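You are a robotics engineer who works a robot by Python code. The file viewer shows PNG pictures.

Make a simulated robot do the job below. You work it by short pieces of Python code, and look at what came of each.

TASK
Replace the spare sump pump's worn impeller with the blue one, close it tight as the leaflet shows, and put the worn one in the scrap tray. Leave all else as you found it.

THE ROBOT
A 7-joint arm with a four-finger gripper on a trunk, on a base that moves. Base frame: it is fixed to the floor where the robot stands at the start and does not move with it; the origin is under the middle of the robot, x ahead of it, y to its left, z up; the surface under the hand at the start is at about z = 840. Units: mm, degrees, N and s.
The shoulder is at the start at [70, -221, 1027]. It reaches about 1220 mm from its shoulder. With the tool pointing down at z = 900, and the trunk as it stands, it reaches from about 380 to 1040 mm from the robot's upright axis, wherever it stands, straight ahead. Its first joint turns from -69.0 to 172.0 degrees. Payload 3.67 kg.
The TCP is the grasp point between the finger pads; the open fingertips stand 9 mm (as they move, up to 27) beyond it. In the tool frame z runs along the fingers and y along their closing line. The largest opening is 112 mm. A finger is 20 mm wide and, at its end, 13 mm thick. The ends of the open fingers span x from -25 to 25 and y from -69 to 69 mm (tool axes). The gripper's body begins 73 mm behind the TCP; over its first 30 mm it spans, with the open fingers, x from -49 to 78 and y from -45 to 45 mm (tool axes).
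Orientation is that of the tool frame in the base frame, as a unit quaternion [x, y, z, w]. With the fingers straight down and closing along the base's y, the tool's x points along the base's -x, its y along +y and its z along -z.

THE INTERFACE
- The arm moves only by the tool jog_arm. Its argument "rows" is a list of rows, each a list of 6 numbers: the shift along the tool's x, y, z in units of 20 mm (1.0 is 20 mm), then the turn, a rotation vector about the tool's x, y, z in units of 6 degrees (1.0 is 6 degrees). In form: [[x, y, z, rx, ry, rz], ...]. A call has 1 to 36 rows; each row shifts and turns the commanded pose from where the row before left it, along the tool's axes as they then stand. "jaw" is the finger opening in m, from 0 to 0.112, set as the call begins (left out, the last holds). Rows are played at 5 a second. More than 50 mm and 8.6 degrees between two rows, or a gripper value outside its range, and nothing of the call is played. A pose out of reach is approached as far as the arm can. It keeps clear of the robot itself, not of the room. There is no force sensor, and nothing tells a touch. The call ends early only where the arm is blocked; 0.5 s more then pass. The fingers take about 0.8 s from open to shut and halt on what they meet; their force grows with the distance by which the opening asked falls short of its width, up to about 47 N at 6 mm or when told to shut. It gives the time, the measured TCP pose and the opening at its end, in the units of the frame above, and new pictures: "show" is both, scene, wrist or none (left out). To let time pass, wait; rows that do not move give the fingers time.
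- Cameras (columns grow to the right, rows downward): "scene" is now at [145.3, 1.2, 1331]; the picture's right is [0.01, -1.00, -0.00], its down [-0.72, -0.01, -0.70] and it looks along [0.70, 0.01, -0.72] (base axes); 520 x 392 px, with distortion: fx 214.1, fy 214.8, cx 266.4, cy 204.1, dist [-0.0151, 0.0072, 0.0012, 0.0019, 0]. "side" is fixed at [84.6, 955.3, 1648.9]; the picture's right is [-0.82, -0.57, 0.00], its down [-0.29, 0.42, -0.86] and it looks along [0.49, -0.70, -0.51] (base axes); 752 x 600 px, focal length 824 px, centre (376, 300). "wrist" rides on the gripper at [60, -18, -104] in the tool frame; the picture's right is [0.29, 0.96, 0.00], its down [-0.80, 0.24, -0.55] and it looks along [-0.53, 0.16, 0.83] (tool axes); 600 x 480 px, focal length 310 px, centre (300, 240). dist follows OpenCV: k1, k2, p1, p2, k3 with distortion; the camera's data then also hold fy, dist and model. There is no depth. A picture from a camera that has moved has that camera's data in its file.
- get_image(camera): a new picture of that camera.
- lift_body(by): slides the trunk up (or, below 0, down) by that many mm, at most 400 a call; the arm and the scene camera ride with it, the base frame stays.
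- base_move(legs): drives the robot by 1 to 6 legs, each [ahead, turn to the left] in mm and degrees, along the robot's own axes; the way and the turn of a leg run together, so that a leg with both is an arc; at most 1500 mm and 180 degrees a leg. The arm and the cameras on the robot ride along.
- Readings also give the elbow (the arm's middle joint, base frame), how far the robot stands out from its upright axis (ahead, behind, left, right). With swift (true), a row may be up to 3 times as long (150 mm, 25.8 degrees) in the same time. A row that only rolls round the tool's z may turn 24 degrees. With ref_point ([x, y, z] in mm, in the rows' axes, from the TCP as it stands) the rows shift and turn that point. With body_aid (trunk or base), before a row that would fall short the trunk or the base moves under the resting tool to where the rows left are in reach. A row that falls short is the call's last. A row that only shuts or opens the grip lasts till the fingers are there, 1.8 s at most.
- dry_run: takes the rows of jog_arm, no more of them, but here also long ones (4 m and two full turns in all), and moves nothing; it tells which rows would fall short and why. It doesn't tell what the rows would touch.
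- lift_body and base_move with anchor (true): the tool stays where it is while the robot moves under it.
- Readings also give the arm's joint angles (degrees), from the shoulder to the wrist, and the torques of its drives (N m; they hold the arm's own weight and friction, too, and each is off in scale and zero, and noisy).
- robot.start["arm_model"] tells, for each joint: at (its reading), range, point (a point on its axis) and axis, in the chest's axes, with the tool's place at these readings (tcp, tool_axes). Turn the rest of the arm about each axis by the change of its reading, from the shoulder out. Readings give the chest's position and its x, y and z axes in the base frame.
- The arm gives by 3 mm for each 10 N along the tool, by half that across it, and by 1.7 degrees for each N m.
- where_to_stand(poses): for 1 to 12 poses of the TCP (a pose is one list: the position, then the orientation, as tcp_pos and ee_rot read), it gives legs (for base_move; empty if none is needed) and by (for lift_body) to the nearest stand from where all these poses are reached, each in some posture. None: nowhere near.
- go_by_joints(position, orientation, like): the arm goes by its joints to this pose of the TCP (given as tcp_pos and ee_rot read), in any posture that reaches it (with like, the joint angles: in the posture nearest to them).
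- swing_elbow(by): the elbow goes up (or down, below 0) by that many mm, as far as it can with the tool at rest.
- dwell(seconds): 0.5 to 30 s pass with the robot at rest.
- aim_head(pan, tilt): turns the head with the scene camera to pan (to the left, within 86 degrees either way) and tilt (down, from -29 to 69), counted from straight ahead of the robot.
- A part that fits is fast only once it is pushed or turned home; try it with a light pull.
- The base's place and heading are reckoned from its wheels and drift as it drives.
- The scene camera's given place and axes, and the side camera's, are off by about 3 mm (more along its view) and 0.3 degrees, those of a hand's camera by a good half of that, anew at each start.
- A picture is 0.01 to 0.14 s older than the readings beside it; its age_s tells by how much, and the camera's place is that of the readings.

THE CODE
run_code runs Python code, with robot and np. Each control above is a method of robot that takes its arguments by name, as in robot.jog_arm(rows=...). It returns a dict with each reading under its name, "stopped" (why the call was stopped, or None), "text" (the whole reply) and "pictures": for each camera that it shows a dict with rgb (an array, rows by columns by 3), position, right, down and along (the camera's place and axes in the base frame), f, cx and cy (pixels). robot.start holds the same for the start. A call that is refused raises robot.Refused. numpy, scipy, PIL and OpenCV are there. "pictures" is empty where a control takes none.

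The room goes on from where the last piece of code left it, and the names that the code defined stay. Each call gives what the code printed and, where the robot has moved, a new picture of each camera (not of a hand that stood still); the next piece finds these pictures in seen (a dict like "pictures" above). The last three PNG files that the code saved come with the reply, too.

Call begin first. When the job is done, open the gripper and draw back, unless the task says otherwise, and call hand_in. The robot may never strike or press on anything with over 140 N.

Request:
begin()

```text
The code runs in /workdir/runs/start0.
clock: 0.0
tcp_pos: [677.3, -195.5, 1204.6]
ee_rot: [0.001, 1.0, 0.001, 0.001]
gripper_width: 112.3
joint angles: [170.5, -1.0, 1.9, 97.1, 0.6, -72.8, 1.9]
joint torques: [22.58, 3.94, 0.47, -14.7, 0.15, -0.31, 0.0]
elbow: [191.8, -213.5, 1533.9]
trunk travel left (down, up): [-475.0, 365.0]
robot x, y, heading: [1.1, -1.2, 0.1]
stands out: [726.0, 280.0, 300.0, 300.0]
chest position: [10.9, 0.6, 1029.3]
chest axes: [[0.9999, 0.0, -0.0107], [0.0, 1.0, 0.0], [0.0107, 0.0, 0.9999]]
head pan, tilt: [0.8, 45.3]
at 0 s; pictures: scene, wrist, side
```

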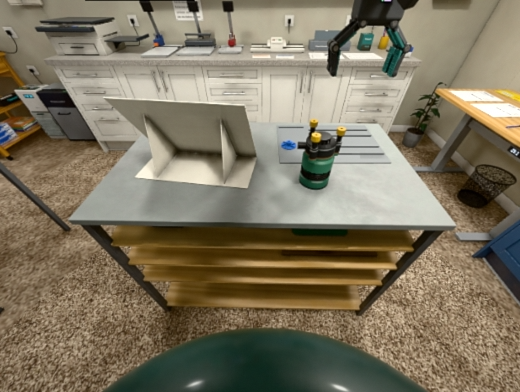

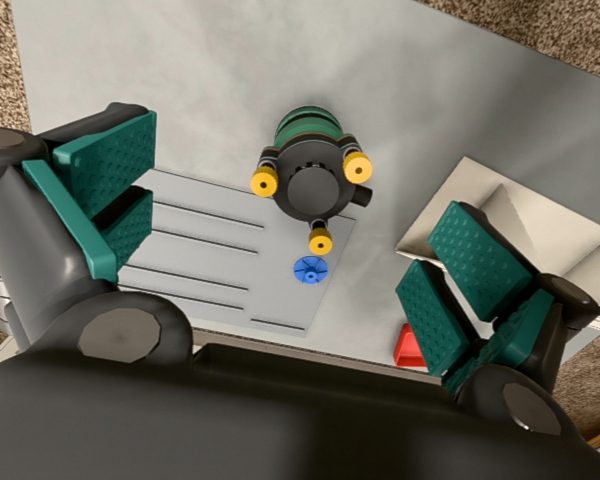

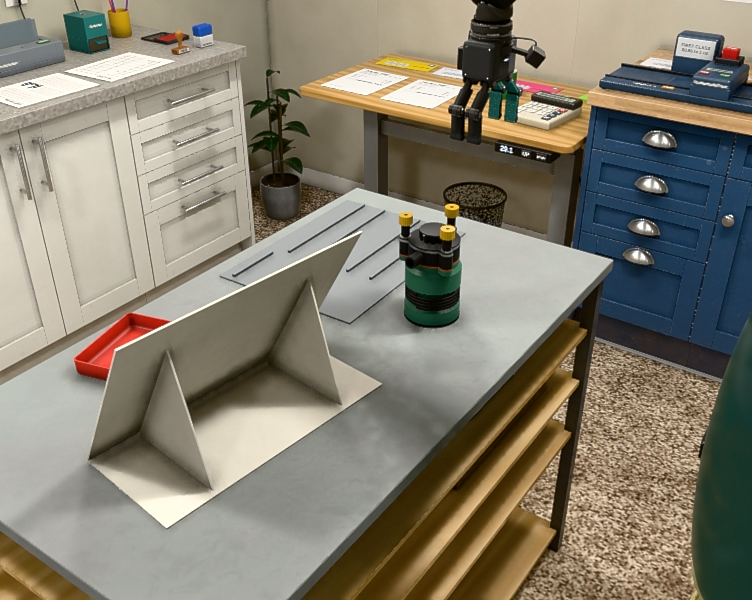

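```python
import cv2, json
from PIL import Image
s=robot.start
for k,v in s.items():
    if k not in('pictures','text'): print(k,v)
for k,p in s['pictures'].items():
    print(k,{a:b for a,b in p.items() if a!='rgb'})
def save(p,name,box=None,sc=2):
    im=p['rgb'] if isinstance(p,dict) else p
    if box: im=im[box[1]:box[3],box[0]:box[2]]
    im=cv2.resize(im,None,fx=sc,fy=sc,interpolation=cv2.INTER_CUBIC)
    Image.fromarray(im).save(name)
save(s['pictures']['wrist'],'a.png',(200,80,440,320),4)
save(s['pictures']['side'],'b.png',(330,170,530,350),5)
save(s['pictures']['scene'],'c.png',(240,100,400,220),6)
```

```text
stopped None
clock 0.0
tcp_pos [677.3, -195.5, 1204.6]
ee_rot [0.001, 1.0, 0.001, 0.001]
gripper_width 112.3
joint angles [170.5, -1.0, 1.9, 97.1, 0.6, -72.8, 1.9]
joint torques [22.58, 3.94, 0.47, -14.7, 0.15, -0.31, 0.0]
elbow [191.8, -213.5, 1533.9]
trunk travel left (down, up) [-475.0, 365.0]
robot x, y, heading [1.1, -1.2, 0.1]
stands out [726.0, 280.0, 300.0, 300.0]
chest position [10.9, 0.6, 1029.3]
chest axes [[0.9999, 0.0, -0.0107], [0.0, 1.0, 0.0], [0.0107, 0.0, 0.9999]]
head pan, tilt [0.8, 45.3]
arm_model {'at': [170.48, -0.96, 1.94, 97.09, 0.62, -72.79, 1.91], 'range': [[-66.0, 170.0], [-23.0, 147.0], [-147.0, 147.0], [2.0, 144.0], [-164.0, 164.0], [-115.0, 115.0], [-172.0, 172.0]], 'point': [[59.0, -136.2, -1.2], [59.0, -221.5, -1.2], [83.2, -218.9, 152.9], [175.7, -211.6, 506.8], [333.3, -206.0, 499.5], [646.8, -195.7, 409.4], [648.0, -195.7, 354.4]], 'axis': [[0.0, -1.0, 0.0], [0.9879, 0.0, -0.1549], [0.1549, 0.0166, 0.9878], [-0.036, 0.9993, -0.0112], [0.9606, 0.0315, -0.276], [0.033, -0.9995, 0.0008], [0.0207, -0.0001, -0.9998]], 'slides': [False, False, False, False, False, False, False], 'tcp': [651.4, -195.8, 187.9], 'tool_axes': [[-0.9998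, 0.0002, -0.0207], [0.0002, 1.0, -0.0001], [0.0207, -0.0001, -0.9998]]}
scene {'position': array([1.453e+02, 1.200e+00, 1.331e+03]), 'right': array([ 1.370e-02, -9.999e-01, -1.000e-04]), 'down': array([-0.7188, -0.0097, -0.6952]), 'along': array([ 0.6951,  0.0096, -0.7188]), 'f': 214.1, 'cx': 266.4, 'cy': 204.1, 'fy': 214.8, 'dist': array([-0.0151,  0.0072,  0.0012,  0.0019,  0.    ]), 'model': 'radial', 'age_s': 0.052}
wrist {'position': array([ 617.4, -213.8, 1308.9]), 'right': array([-2.896e-01,  9.572e-01, -4.000e-04]), 'down': array([0.7971, 0.2414, 0.5534]), 'along': array([ 0.5298,  0.16  , -0.8329]), 'f': 310.4, 'cx': 300.0, 'cy': 240.0, 'age_s': 0.051}
side {'position': array([  84.6,  955.3, 1648.9]), 'right': array([-0.8203, -0.5719,  0.    ]), 'down': array([-0.2939,  0.4216, -0.8578]), 'along': array([ 0.4906, -0.7037, -0.514 ]), 'f': 824.2, 'cx': 376.0, 'cy': 300.0, 'age_s': 0.052}
at 0 s; pictures: a.png, b.png, c.png
```

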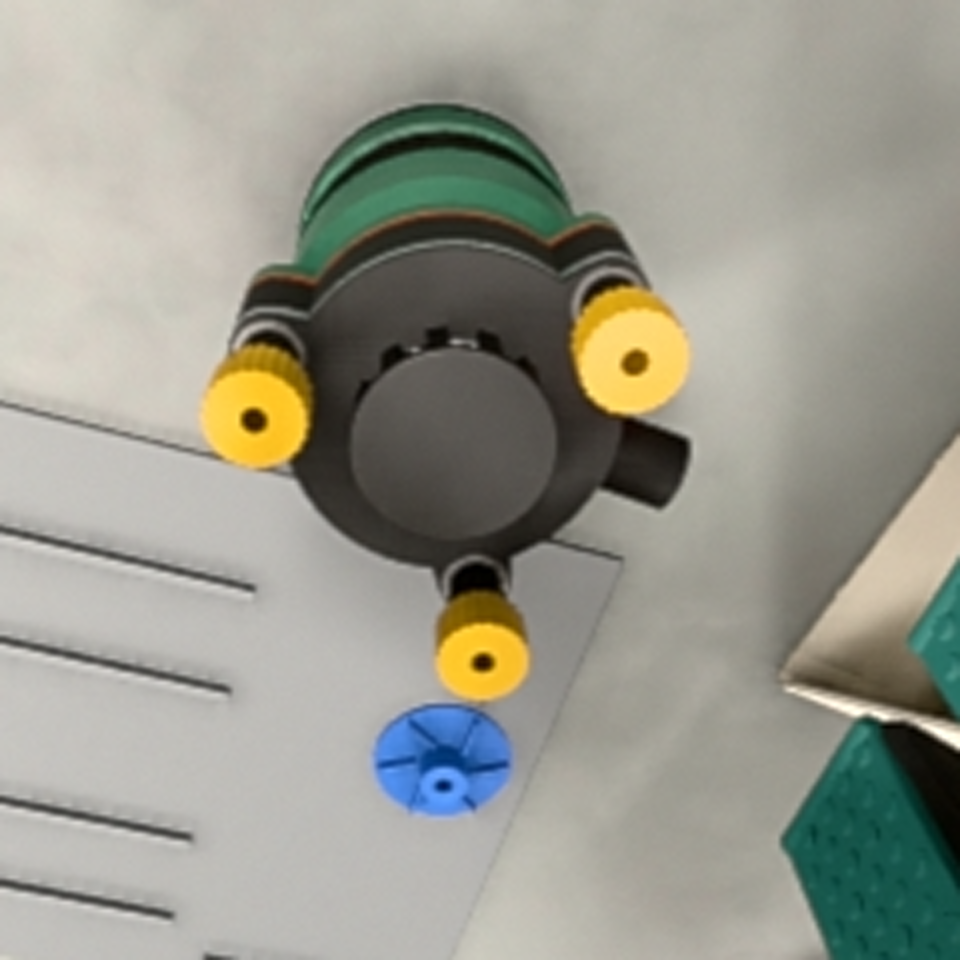

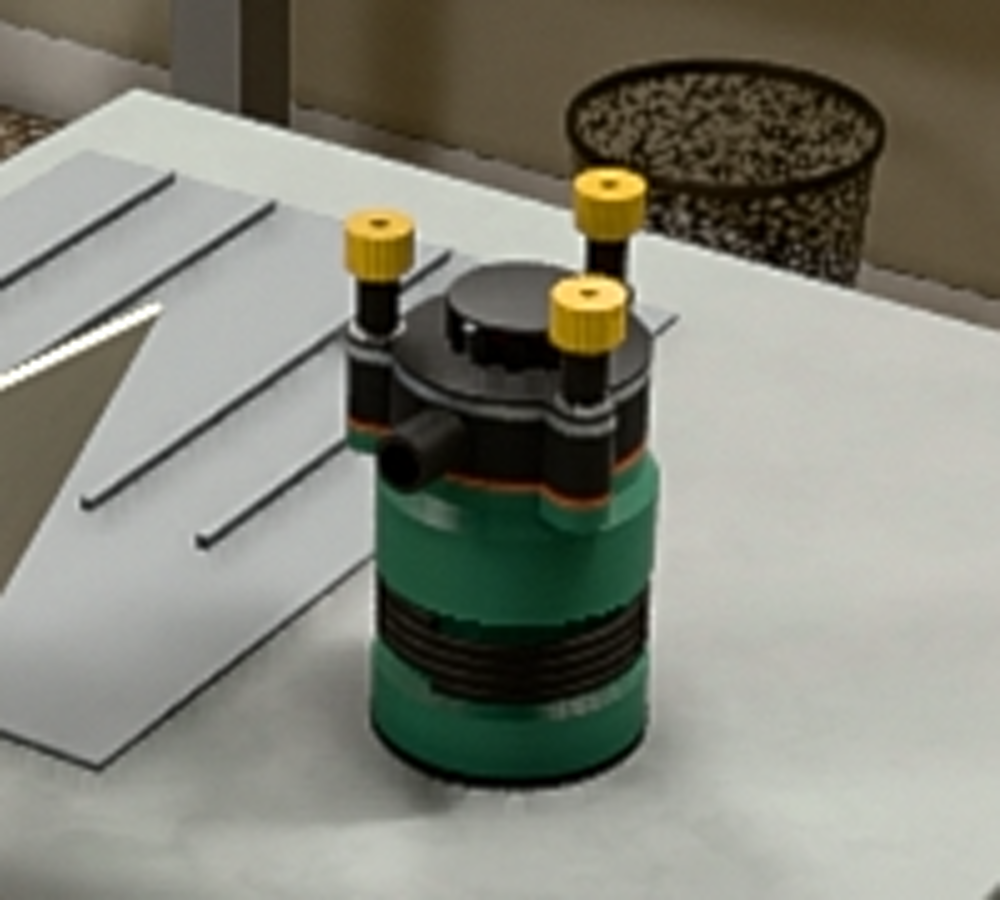

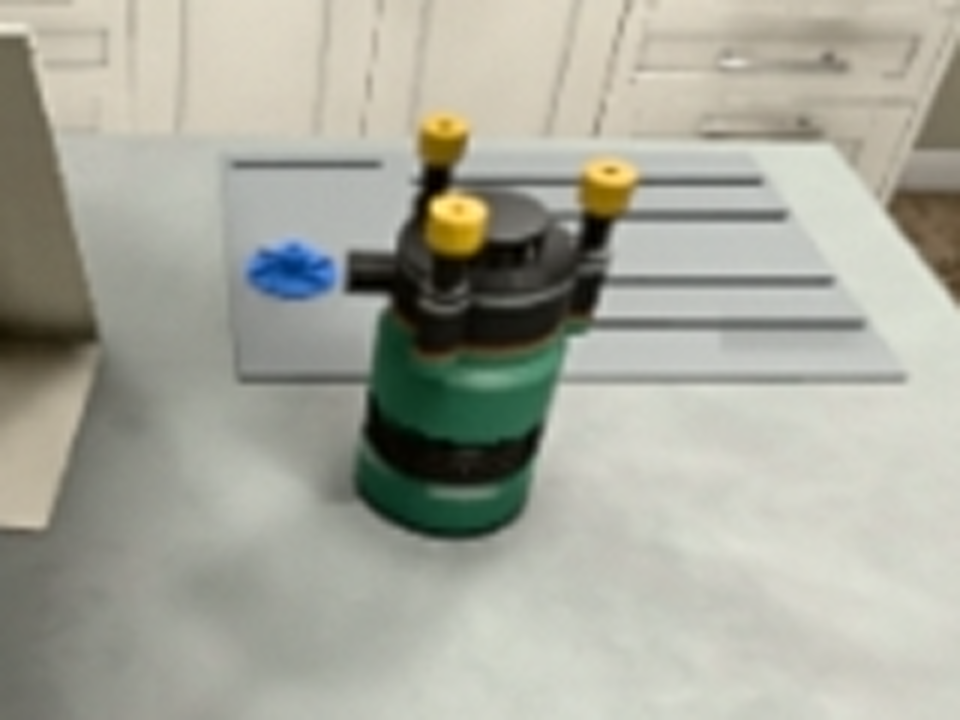

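```python
from scipy.spatial.transform import Rotation as Rot
np.set_printoptions(precision=1,suppress=True,linewidth=150)
def ray(p,u,v):
    fx=p['f']; fy=p.get('fy',fx)
    if 'dist' in p:
        K=np.array([[fx,0,p['cx']],[0,fy,p['cy']],[0,0,1]])
        x,y=cv2.undistortPoints(np.array([[[u,v]]],float),K,np.array(p['dist']))[0,0]
    else:
        x=(u-p['cx'])/fx; y=(v-p['cy'])/fy
    d=np.array(p['along'])+x*np.array(p['right'])+y*np.array(p['down'])
    return np.array(p['position'],float),d/np.linalg.norm(d)
def onz(p,u,v,z):
    o,d=ray(p,u,v); return o+d*(z-o[2])/d[2]
def tri(obs):
    A=np.zeros((3,3));b=np.zeros(3);rs=[]
    for p,u,v in obs:
        o,d=ray(p,u,v);M=np.eye(3)-np.outer(d,d);A+=M;b+=M@o;rs.append((o,M))
    X=np.linalg.solve(A,b)
    return X,np.array([np.linalg.norm(M@(X-o)) for o,M in rs])
def proj(p,X):
    X=np.atleast_2d(np.array(X,float))-np.array(p['position'])
    z=X@np.array(p['along']);x=X@np.array(p['right'])/z;y=X@np.array(p['down'])/z
    if 'dist' in p:
        k1,k2,p1,p2,k3=p['dist'];r2=x*x+y*y;f=1+k1*r2+k2*r2**2+k3*r2**3
        x,y=x*f+2*p1*x*y+p2*(r2+2*x*x),y*f+p1*(r2+2*y*y)+2*p2*x*y
    return np.stack([p['cx']+p['f']*x,p['cy']+p.get('fy',p['f'])*y],1).squeeze()
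P0=s['pictures'];W,S,C=P0['wrist'],P0['side'],P0['scene']
print('nut near-left',tri([(W,200+634/4,80+362/4),(S,330+589/5,170+293/5),(C,240+459/6,100+209/6)]))
print('nut right',tri([(W,200+253/4,80+420/4),(S,330+609/5,170+184/5),(C,240+610/6,100+171/6)]))
print('nut far',tri([(W,200+483/4,80+662/4),(S,330+379/5,170+222/5),(C,240+445/6,100+126/6)]))
print('blue',tri([(W,200+443/4,80+785/4),(C,240+292/6,100+248/6)]))
print('mat corner',tri([(W,200+622/4,80+558/4),(S,330+100/5,170+768/5),(C,240+238/6,100+378/6)]))
print('leaflet top R',tri([(S,361,232),(C,245,105)]))
print('leaflet top L',tri([(S,115,349),(C,105,98)]))
for n,uv in dict(baseFL=(90,459),baseBL=(168,527),baseBR=(382,384),tray1=(76,370),tray2=(130,325),tblA=(357,188),tblB=(612,262),mat1=(220,277),mat2=(350,201)).items(): print(n,onz(S,*uv,840))
for uv in [(69,220),(455,227),(378,124),(278,126),(391,163)]: print(onz(C,*uv,840))
```

```text
nut near-left (array([ 698.9, -132.8, 1040.1]), array([1.9, 3. , 3.6]))
nut right (array([ 737.5, -211.8, 1040.4]), array([1.9, 3. , 4. ]))
nut far (array([ 786.4, -138.8, 1040.2]), array([2. , 3.1, 4.3]))
blue (array([977.8, -83.3, 857.7]), array([0.6, 0.6]))
mat corner (array([841.3, -44.6, 845.8]), array([2.9, 3. , 4.8]))
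leaflet top R (array([ 731.2,   66.3, 1106.3]), array([1.4, 1.4]))
leaflet top L (array([ 786.9,  478.4, 1105.3]), array([1.8, 1.8]))
baseFL [940.  450.6 840. ]
baseBL [749.5 477.4 840. ]
baseBR [696.1  61.  840. ]
tray1 [1138.   321.6  840. ]
tray2 [1172.9  176.1  840. ]
tblA [1202.9 -566.7  840. ]
tblB [ 543.7 -556.8  840. ]
mat1 [1164.2  -47.   840. ]
mat2 [1170.7 -494.   840. ]
[546.6 602.4 840. ]
[ 536.1 -540.3  840. ]
[1186.5 -544.4  840. ]
[1156.3  -42.   840. ]
[ 851.3 -478.3  840. ]
at 0 s; pictures: none, as the robot has not moved
```

```python
ST={'r':s}
def upd(r):
    if 'tcp_pos' in r: ST['r']=r
    if r.get('stopped'): print('STOPPED:',r['stopped'])
    return r
def pose():
    r=ST['r']; return np.array(r['tcp_pos'],float),Rot.from_quat(r['ee_rot'])
def Rdown(yaw):  # yaw 0 = start orientation; positive = CCW seen from above
    return Rot.from_euler('z',yaw,degrees=True)*Rot.from_quat([0,1,0,0])
def yaw_of(R):
    y=R.as_matrix()[:,1]; return np.degrees(np.arctan2(-y[0],y[1]))
def mkrows(p0,R0,p1,R1,step=30,astep=7,rv=None):
    p0=np.array(p0,float);p1=np.array(p1,float)
    if rv is None: rv=(R0.inv()*R1).as_rotvec()
    n=int(max(1,np.ceil(np.linalg.norm(p1-p0)/step),np.ceil(np.degrees(np.linalg.norm(rv))/astep)))
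    rows=[];R=R0
    for i in range(n):
        d=R.inv().apply((p1-p0)/n)
        rows.append(list(d/20)+list(np.degrees(rv/n)/6))
        R=R*Rot.from_rotvec(rv/n)
    return [[float(x) for x in r] for r in rows]
def play(rows,jaw=None,**kw):
    r=None
    for i in range(0,len(rows),36):
        a=dict(rows=rows[i:i+36],**kw)
        if jaw is not None: a['jaw']=jaw/1000
        r=upd(robot.jog_arm(**a))
        if r.get('stopped'): break
    return r
def stat():
    r=ST['r'];p,R=pose();z=R.as_matrix()[:,2]
    print('t',r['clock'],'tcp',p,'yaw %.1f'%yaw_of(R),'zaxis',np.round(z*57.3,1),'w',r['gripper_width'],'q',r['joint angles'],'tau',r['joint torques'])
p,R=pose()
print(robot.where_to_stand(poses=[[960,212,1200]+list(Rdown(170).as_quat())])['text'])
rows=mkrows(p,R,[960,212,1230],Rdown(170),step=40,astep=8)
print(len(rows),robot.dry_run(rows=rows)['text'])
```

```text
legs: [[0.0, 45.0], [318.2, 0.0], [0.0, -45.0]]
by: 0.0
22 would fall short: row 19, 20, 21, 22 (row 19: the arm is stretched; short by 23.0 mm and 8.0 degrees; the last pose is in reach with the trunk moved by 250.0 mm; with body_aid the robot looks for a place from which the rows are in reach)
at 0 s; pictures: scene, wrist, side
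```

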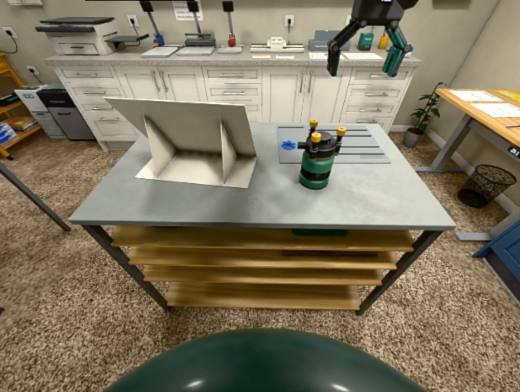

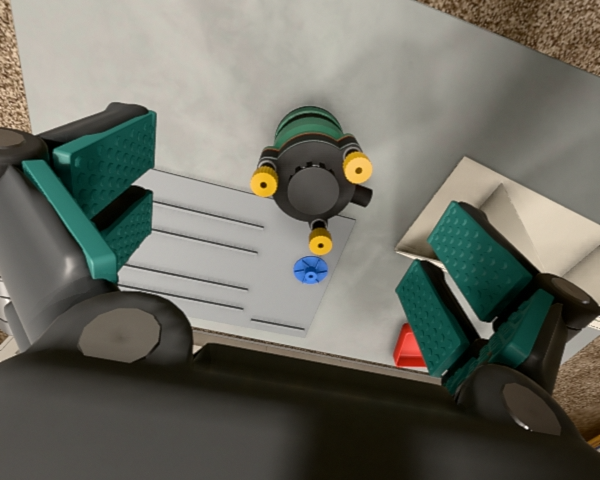

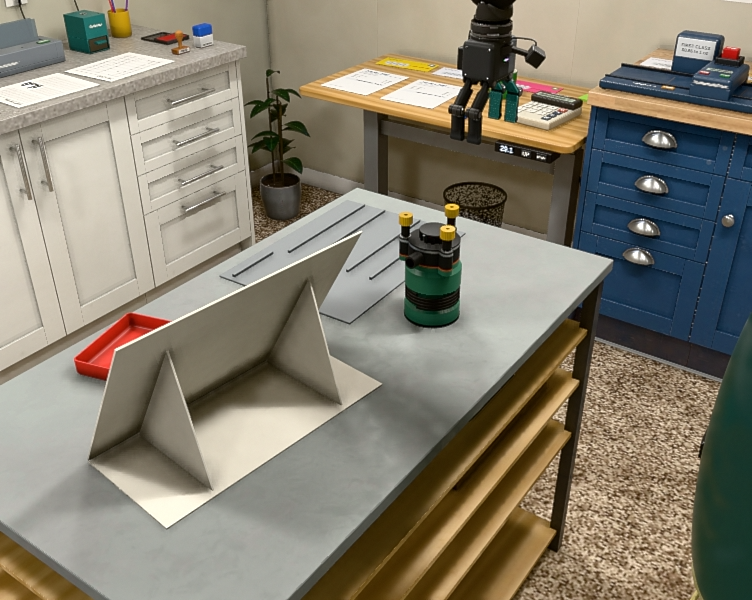

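```python
upd(robot.lift_body(by=200)); stat()
r=upd(robot.base_move(legs=[[150,0]])); print(r['text'])
p,R=pose()
rows=mkrows(p,R,[980,212,1230],Rdown(170),step=40,astep=8)
print(len(rows),robot.dry_run(rows=rows)['text'])
```

```text
t 3.0 tcp [ 677.7 -195.6 1403.6] yaw -0.1 zaxis [  0.    0.1 -57.3] w 112.3 q [170.6, -1.0, 2.0, 97.2, 0.6, -72.9, 1.9] tau [22.44, 3.55, 0.71, -15.01, 0.16, -0.51, -0.03]
clock: 5.0
tcp_pos: [828.1, -196.8, 1404.8]
ee_rot: [0.001, 1.0, 0.001, 0.001]
gripper_width: 112.3
joint angles: [170.7, -0.9, 1.9, 97.2, 0.6, -72.9, 1.9]
joint torques: [21.82, 3.61, 0.85, -14.55, 0.26, -0.09, 0.06]
elbow: [341.7, -211.5, 1734.2]
trunk travel left (down, up): [-674.0, 166.0]
robot x, y, heading: [145.4, 4.8, -0.1]
stands out: [726.0, 280.0, 300.0, 300.0]
chest position: [163.2, 1.1, 1227.6]
chest axes: [[0.9999, -0.0005, -0.01], [0.0005, 1.0, -0.0004], [0.01, 0.0004, 0.9999]]
head pan, tilt: [0.8, 45.3]
22 every row is in reach
at 5 s; pictures: scene, wrist, side
```

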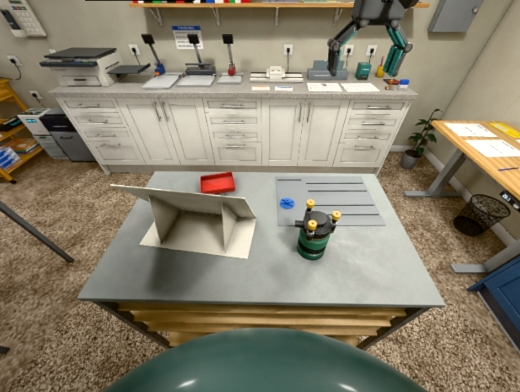

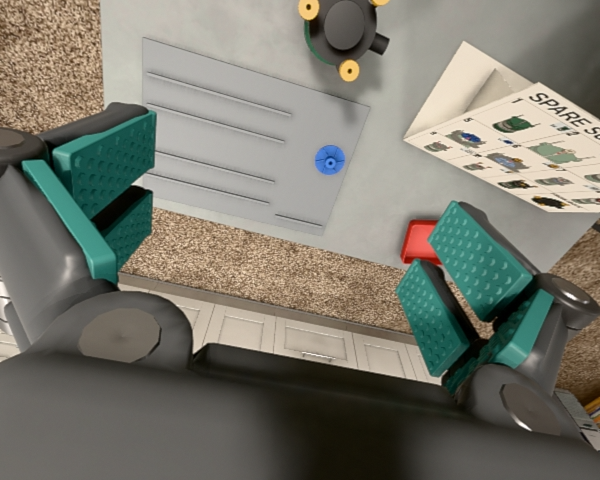

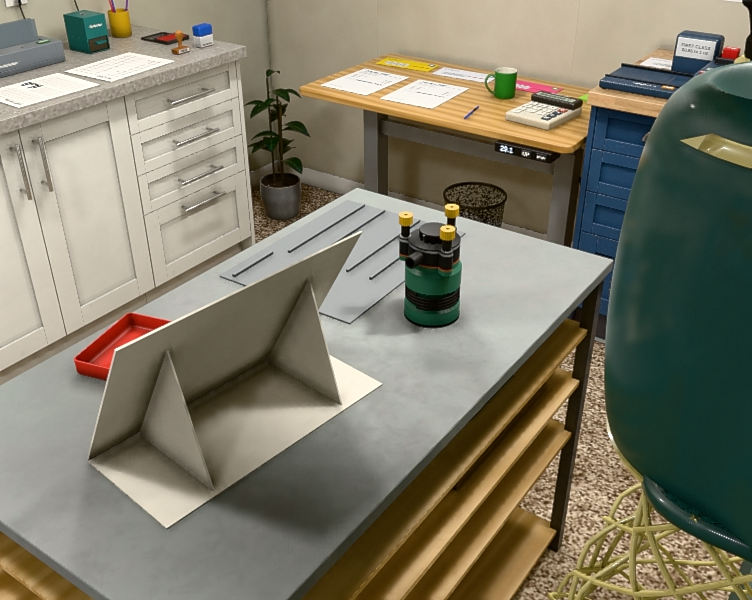

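```python
def goto(p1,R1=None,jaw=None,step=30,astep=7,rv=None,fix=0,**kw):
    p,R=pose()
    if R1 is None: R1=R
    r=play(mkrows(p,R,p1,R1,step,astep,rv),jaw,**kw)
    for i in range(fix):
        p,R=pose()
        if r.get('stopped'): break
        if np.linalg.norm(p-p1)>0.4 or np.degrees((R.inv()*R1).magnitude())>0.3:
            r=play(mkrows(p,R,p1,R1,step,astep))
    return r
def img(c='wrist'):
    return robot.get_image(camera=c)['pictures'][c]
goto([980,212,1200],Rdown(170),step=40,astep=8);stat()
L1=img();save(L1,'a.png',sc=2)
```

```text
t 10.6 tcp [ 977.2  212.  1196.8] yaw 169.9 zaxis [ -0.4  -0.2 -57.3] w 112.3 q [127.5, -6.9, 49.7, 64.6, -35.5, -75.2, -120.5] tau [38.28, 17.1, 10.17, -12.06, 0.18, -0.2, 0.16]
at 11 s; pictures: scene, wrist, side, a.png
```

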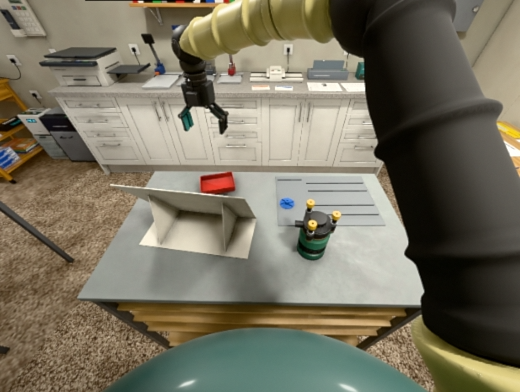

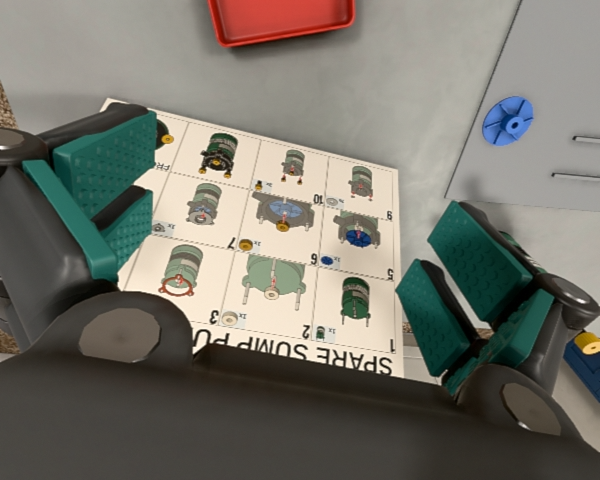

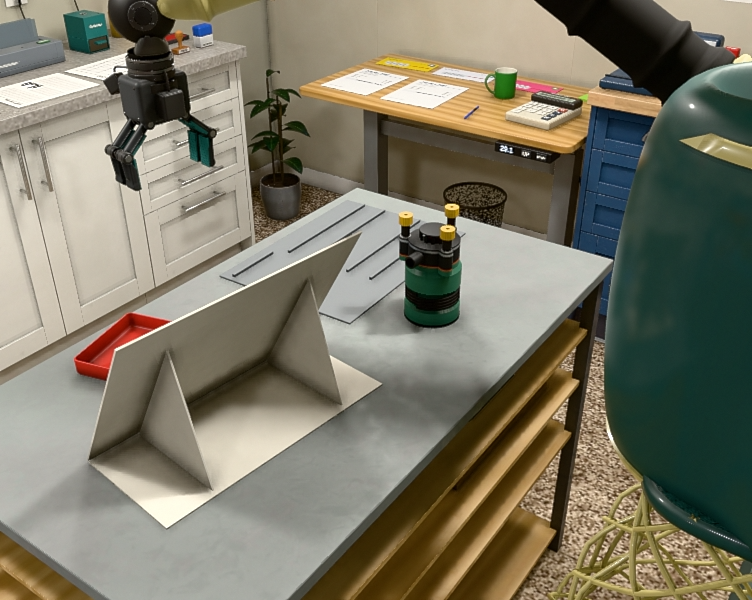

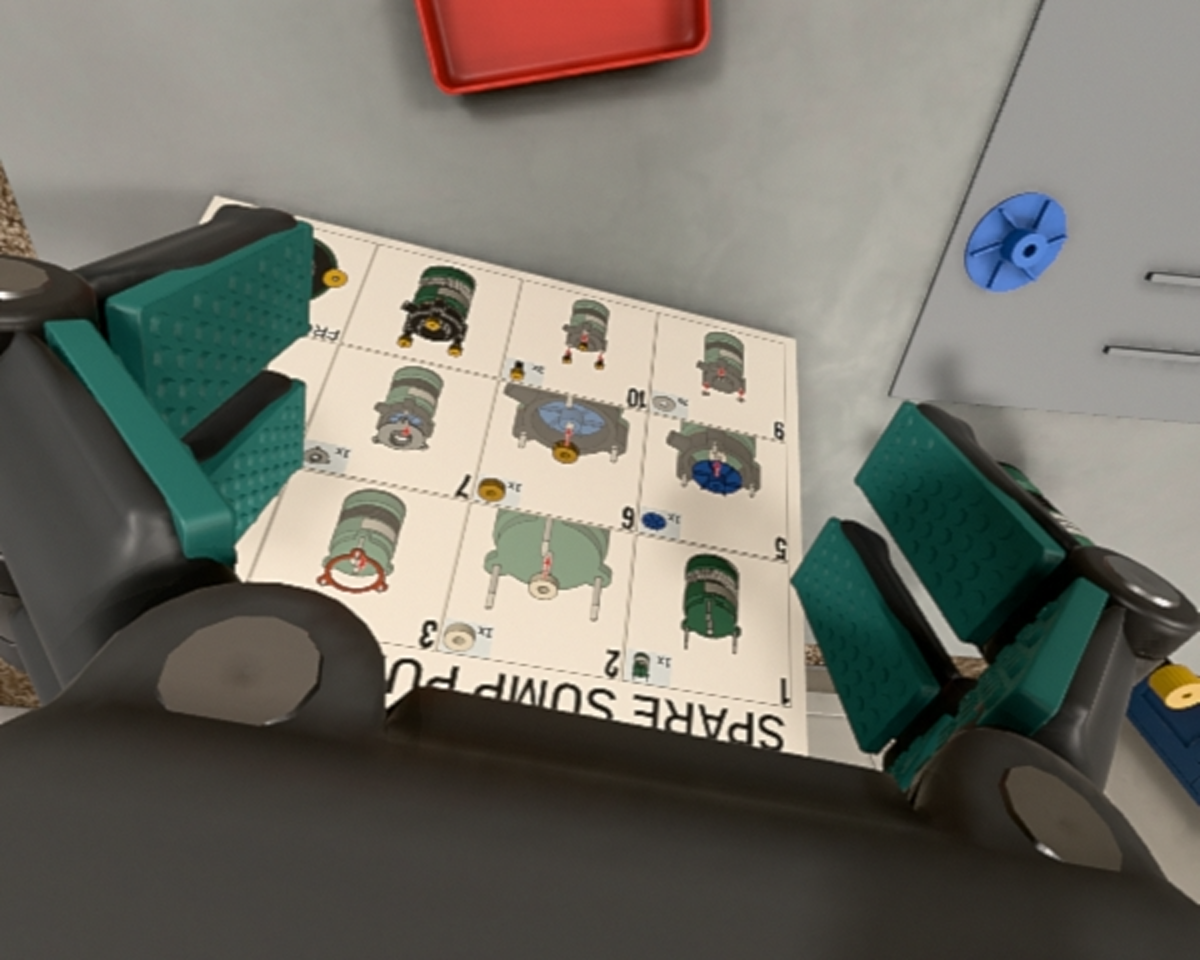

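```python
bR=onz(L1,795/2,338/2,843);bL=onz(L1,215/2,197/2,843);print(bR,bL)
tR=np.array([731.2,66.3,1106.3]);tL=np.array([786.9,478.4,1105.3])
ex=(bL-bR);ex/=np.linalg.norm(ex)
ey=(bR+bL)/2-(tR+tL)/2;Hh=np.linalg.norm(ey);ey-=ex*(ey@ex);ey/=np.linalg.norm(ey)
nrm=np.cross(ey,ex); print(ex*100,ey*100,nrm*100,Hh,np.linalg.norm(bL-bR))
O=bR-ey*Hh
def rect(p,O,ex,ey,x0,x1,y0,y1,res=3):
    xs,ys=np.meshgrid(np.arange(x0,x1,1/res),np.arange(y0,y1,1/res))
    X=O+xs.reshape(-1,1)*ex+ys.reshape(-1,1)*ey
    uv=proj(p,X).astype(np.float32).reshape(xs.shape+(2,))
    return cv2.remap(p['rgb'],uv[...,0]-0.5,uv[...,1]-0.5,cv2.INTER_CUBIC)
# camera in the tool frame
p,R=pose()
CP=R.inv().apply(L1['position']-p);CR=R.inv().as_matrix()@np.stack([L1['right'],L1['down'],L1['along']],1)
print(CP,CR*100)
def viewpose(T,dirn,dist,up,uv=(300,170)):
    # camera looks at T along dirn (through pixel uv); picture's up is near 'up'
    dirn=np.array(dirn,float);dirn/=np.linalg.norm(dirn)
    dc=np.array([(uv[0]-300)/310.4,(uv[1]-240)/310.4,1]);dc/=np.linalg.norm(dc)
    Rc,_=Rot.align_vectors([dirn,np.array(up,float)],[dc,[0,-1,0]],weights=[1e4,1])
    Rt=Rc*Rot.from_matrix(CR).inv()
    return np.array(T)-dirn*dist-Rt.apply(CP),Rt
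for (x,y,d) in [(207,160,330),(105,110,200),(310,110,200),(310,230,200),(105,230,200)]:
    T=O+ex*x+ey*y
    dirn=-nrm+np.array([0,0,-.45])
    p1,R1=viewpose(T,dirn,d,ey,uv=(300,150))
    print(p1,R1.as_matrix()[:,2]*100,'dist from face',(p1-O)@nrm,robot.dry_run(rows=mkrows(p,R,p1,R1))['text'])
```

```text
[883.6  50.4 843. ] [934.2 471.3 843. ]
[11.9 99.3  0. ] [ 49.3  -5.9 -86.8] [ 86.2 -10.4  49.6] 302.74216082998385 423.9167269766733
[  61.9  -19.6 -103.8] [[ 29.1 -79.5 -53.2]
 [ 95.7  24.3  16. ]
 [  0.2 -55.5  83.2]]
[ 957.5  249.  1143.3] [-41.9   4.8 -90.7] dist from face 192.10861688798127 every row is in reach
[ 833.4  161.2 1091. ] [-41.9   4.8 -90.7] dist from face 68.27231251236726 every row is in reach
[ 857.9  364.7 1091. ] [-41.9   4.8 -90.7] dist from face 68.27231251236722 every row is in reach
[917.  357.6 986.8] [-41.9   4.8 -90.7] dist from face 68.27231251236721 every row is in reach
[892.5 154.1 986.8] [-41.9   4.8 -90.7] dist from face 68.27231251236724 every row is in reach
at 11 s; pictures: scene, wrist, side
```

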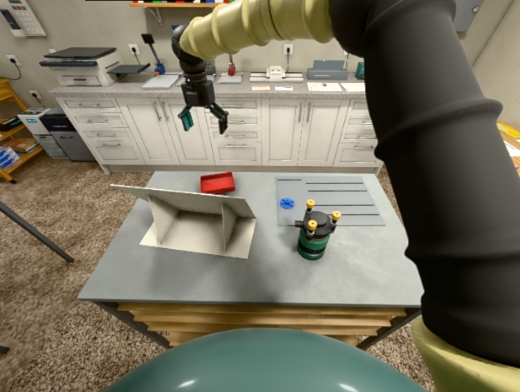

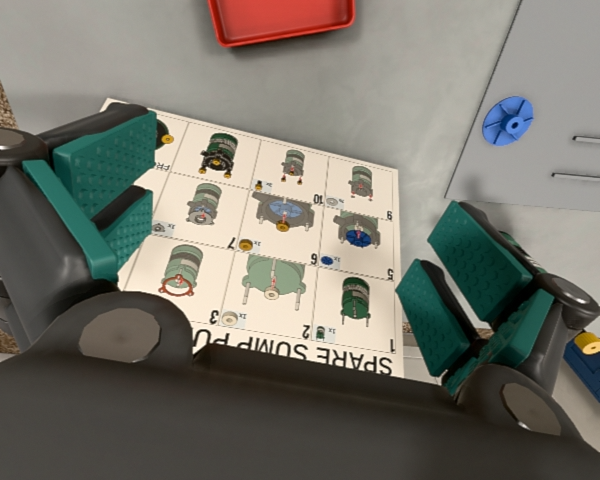

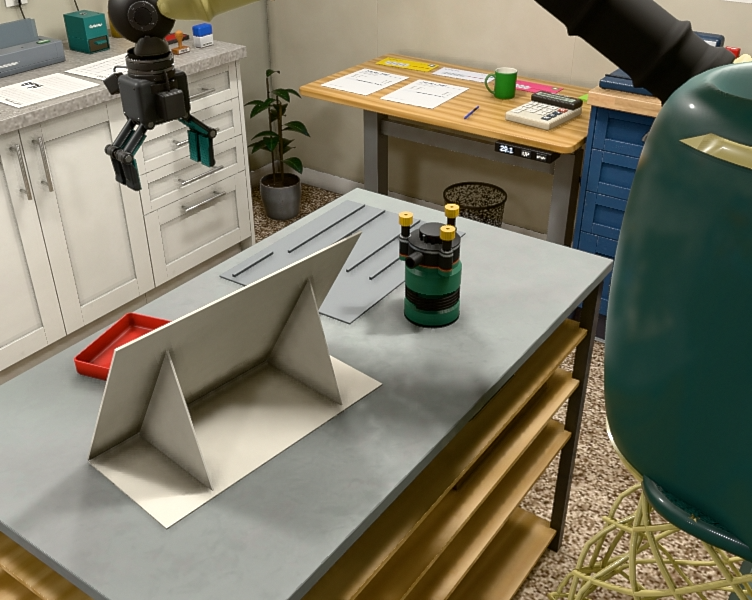

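```python
LV=[]
for (x,y,d) in [(207,160,330),(105,110,215),(310,110,215)]:
    T=O+ex*x+ey*y
    p1,R1=viewpose(T,-nrm+np.array([0,0,-.45]),d,ey,uv=(300,150))
    goto(p1,R1);LV.append(img())
stat()
Image.fromarray(rect(LV[0],O,ex,ey,-10,435,-10,310,2.5)).save('a.png')
Image.fromarray(rect(LV[1],O,ex,ey,-5,225,-5,215,5)).save('b.png')
Image.fromarray(rect(LV[2],O,ex,ey,200,430,-5,215,5)).save('c.png')
```

```text
t 15.7 tcp [ 868.   366.1 1101.4] yaw 157.9 zaxis [-24.2   2.7 -51.9] w 112.3 q [115.1, -19.4, 53.4, 51.7, -20.1, -86.7, -103.9] tau [38.91, 16.67, 10.72, -10.61, 0.92, -0.74, -0.05]
at 16 s; pictures: scene, wrist, side, a.png, b.png, c.png
```

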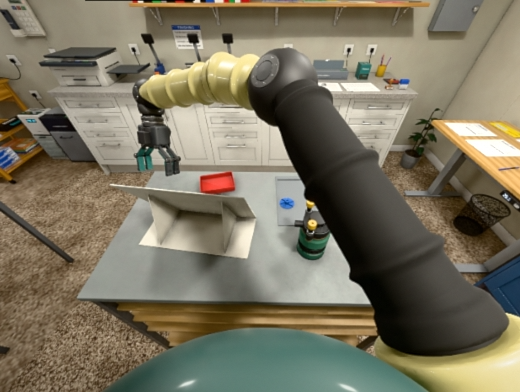

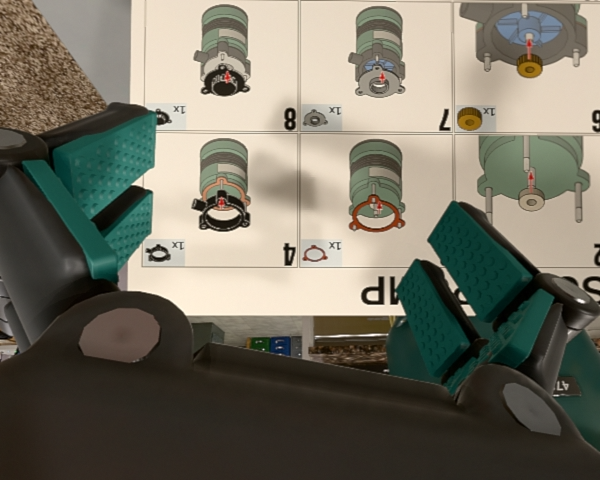

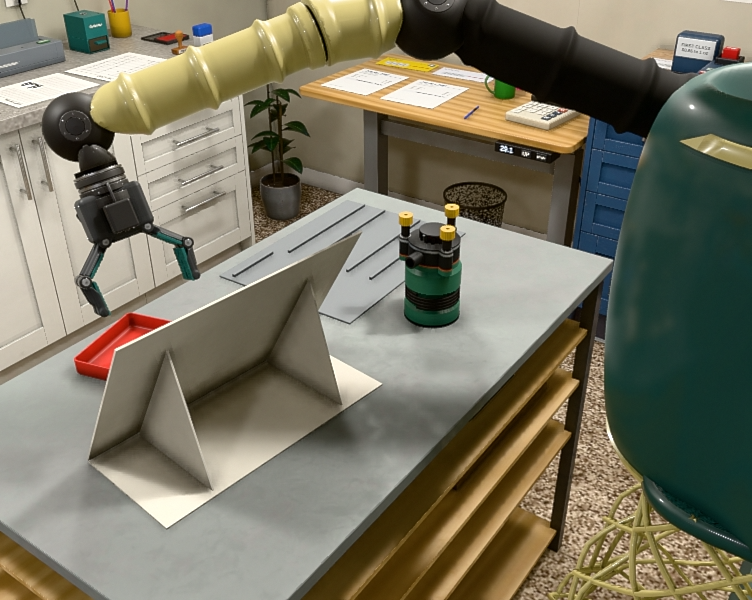

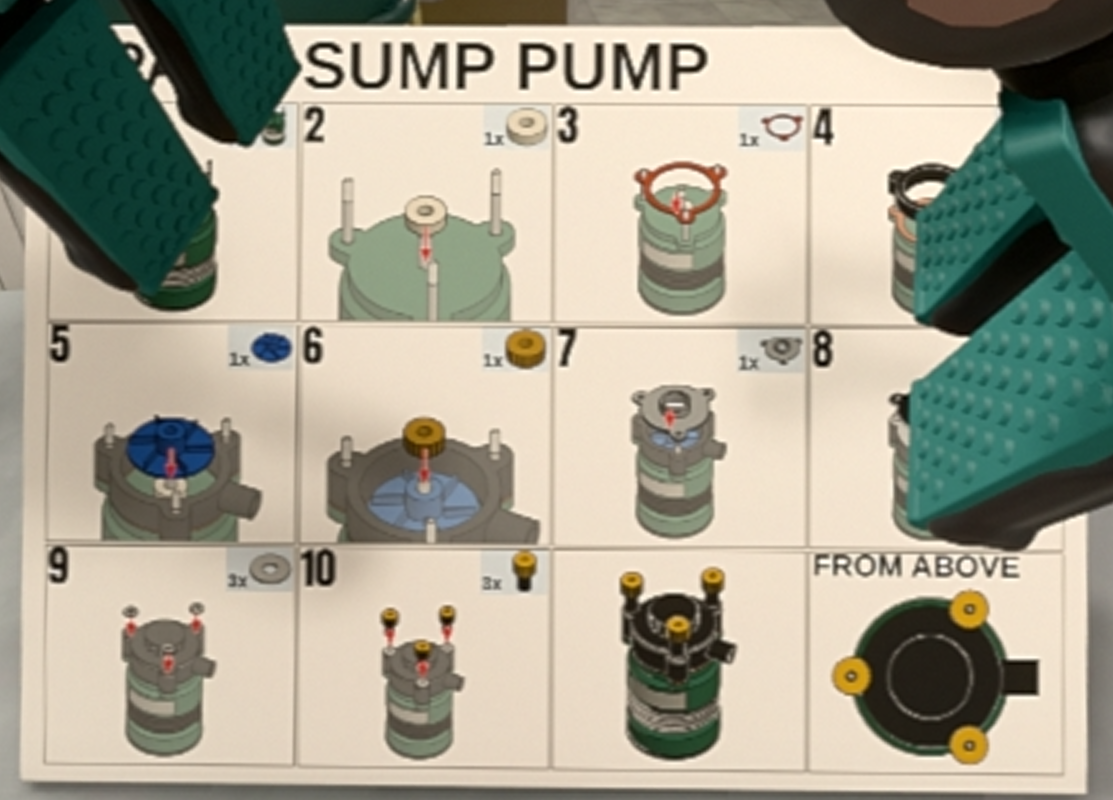

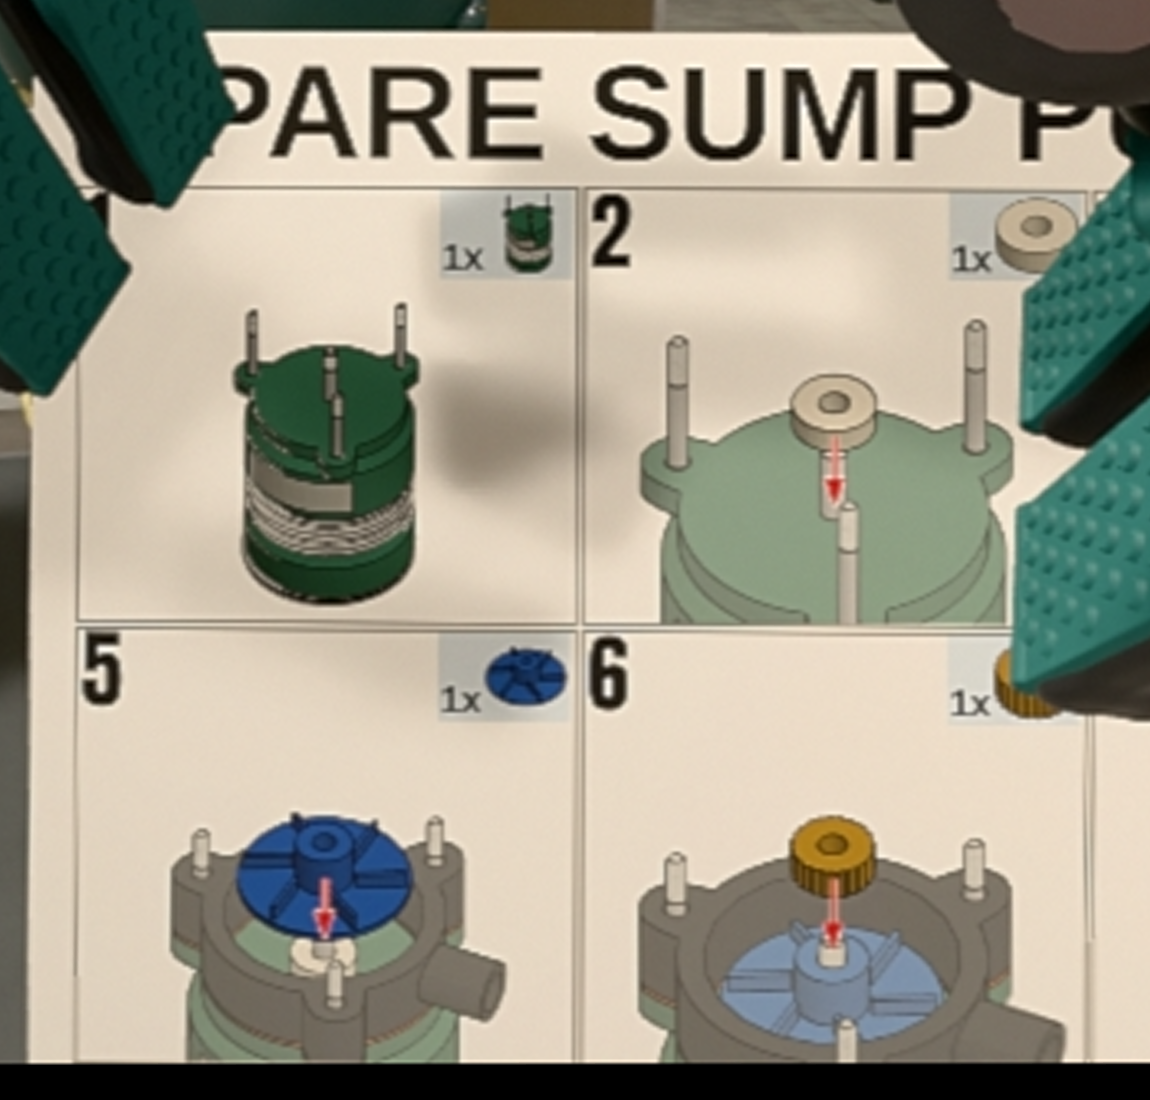

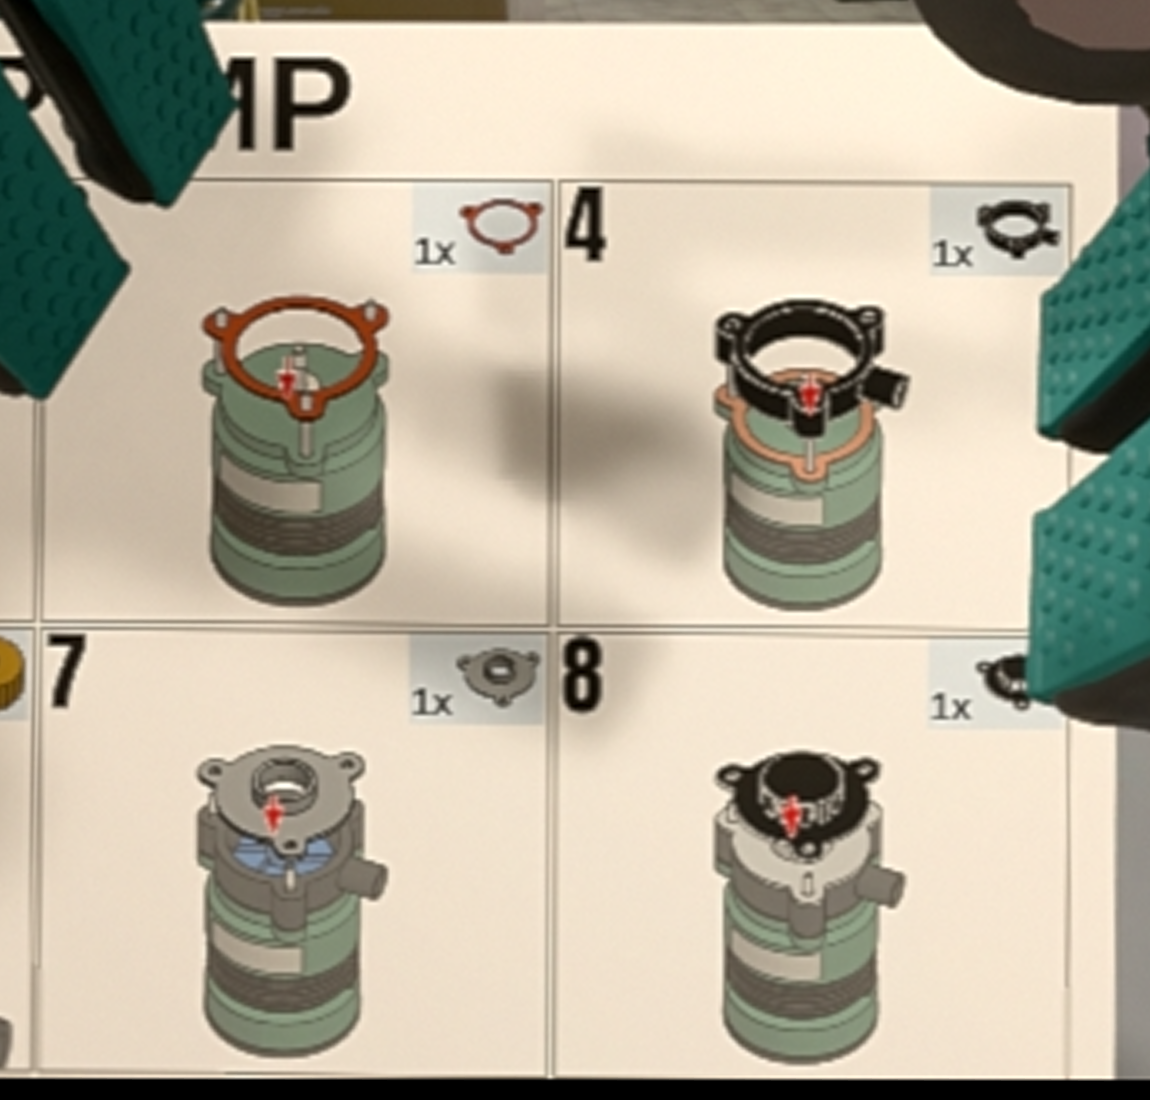

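```python
for (x,y,d) in [(310,225,215),(105,225,215)]:
    T=O+ex*x+ey*y
    p1,R1=viewpose(T,-nrm+np.array([0,0,-.45]),d,ey,uv=(300,150))
    goto(p1,R1);LV.append(img())
stat()
Image.fromarray(rect(LV[3],O,ex,ey,200,430,115,315,5)).save('b.png')
Image.fromarray(rect(LV[4],O,ex,ey,-5,225,115,315,5)).save('c.png')
```

```text
t 20.0 tcp [ 898.9  151.3 1000.4] yaw 157.9 zaxis [-24.    2.8 -52. ] w 112.3 q [114.6, 0.0, 47.4, 74.9, -27.9, -74.2, -110.6] tau [40.69, 10.15, 12.46, -8.21, 0.76, -0.92, 0.03]
at 20 s; pictures: scene, wrist, side, b.png, c.png
```

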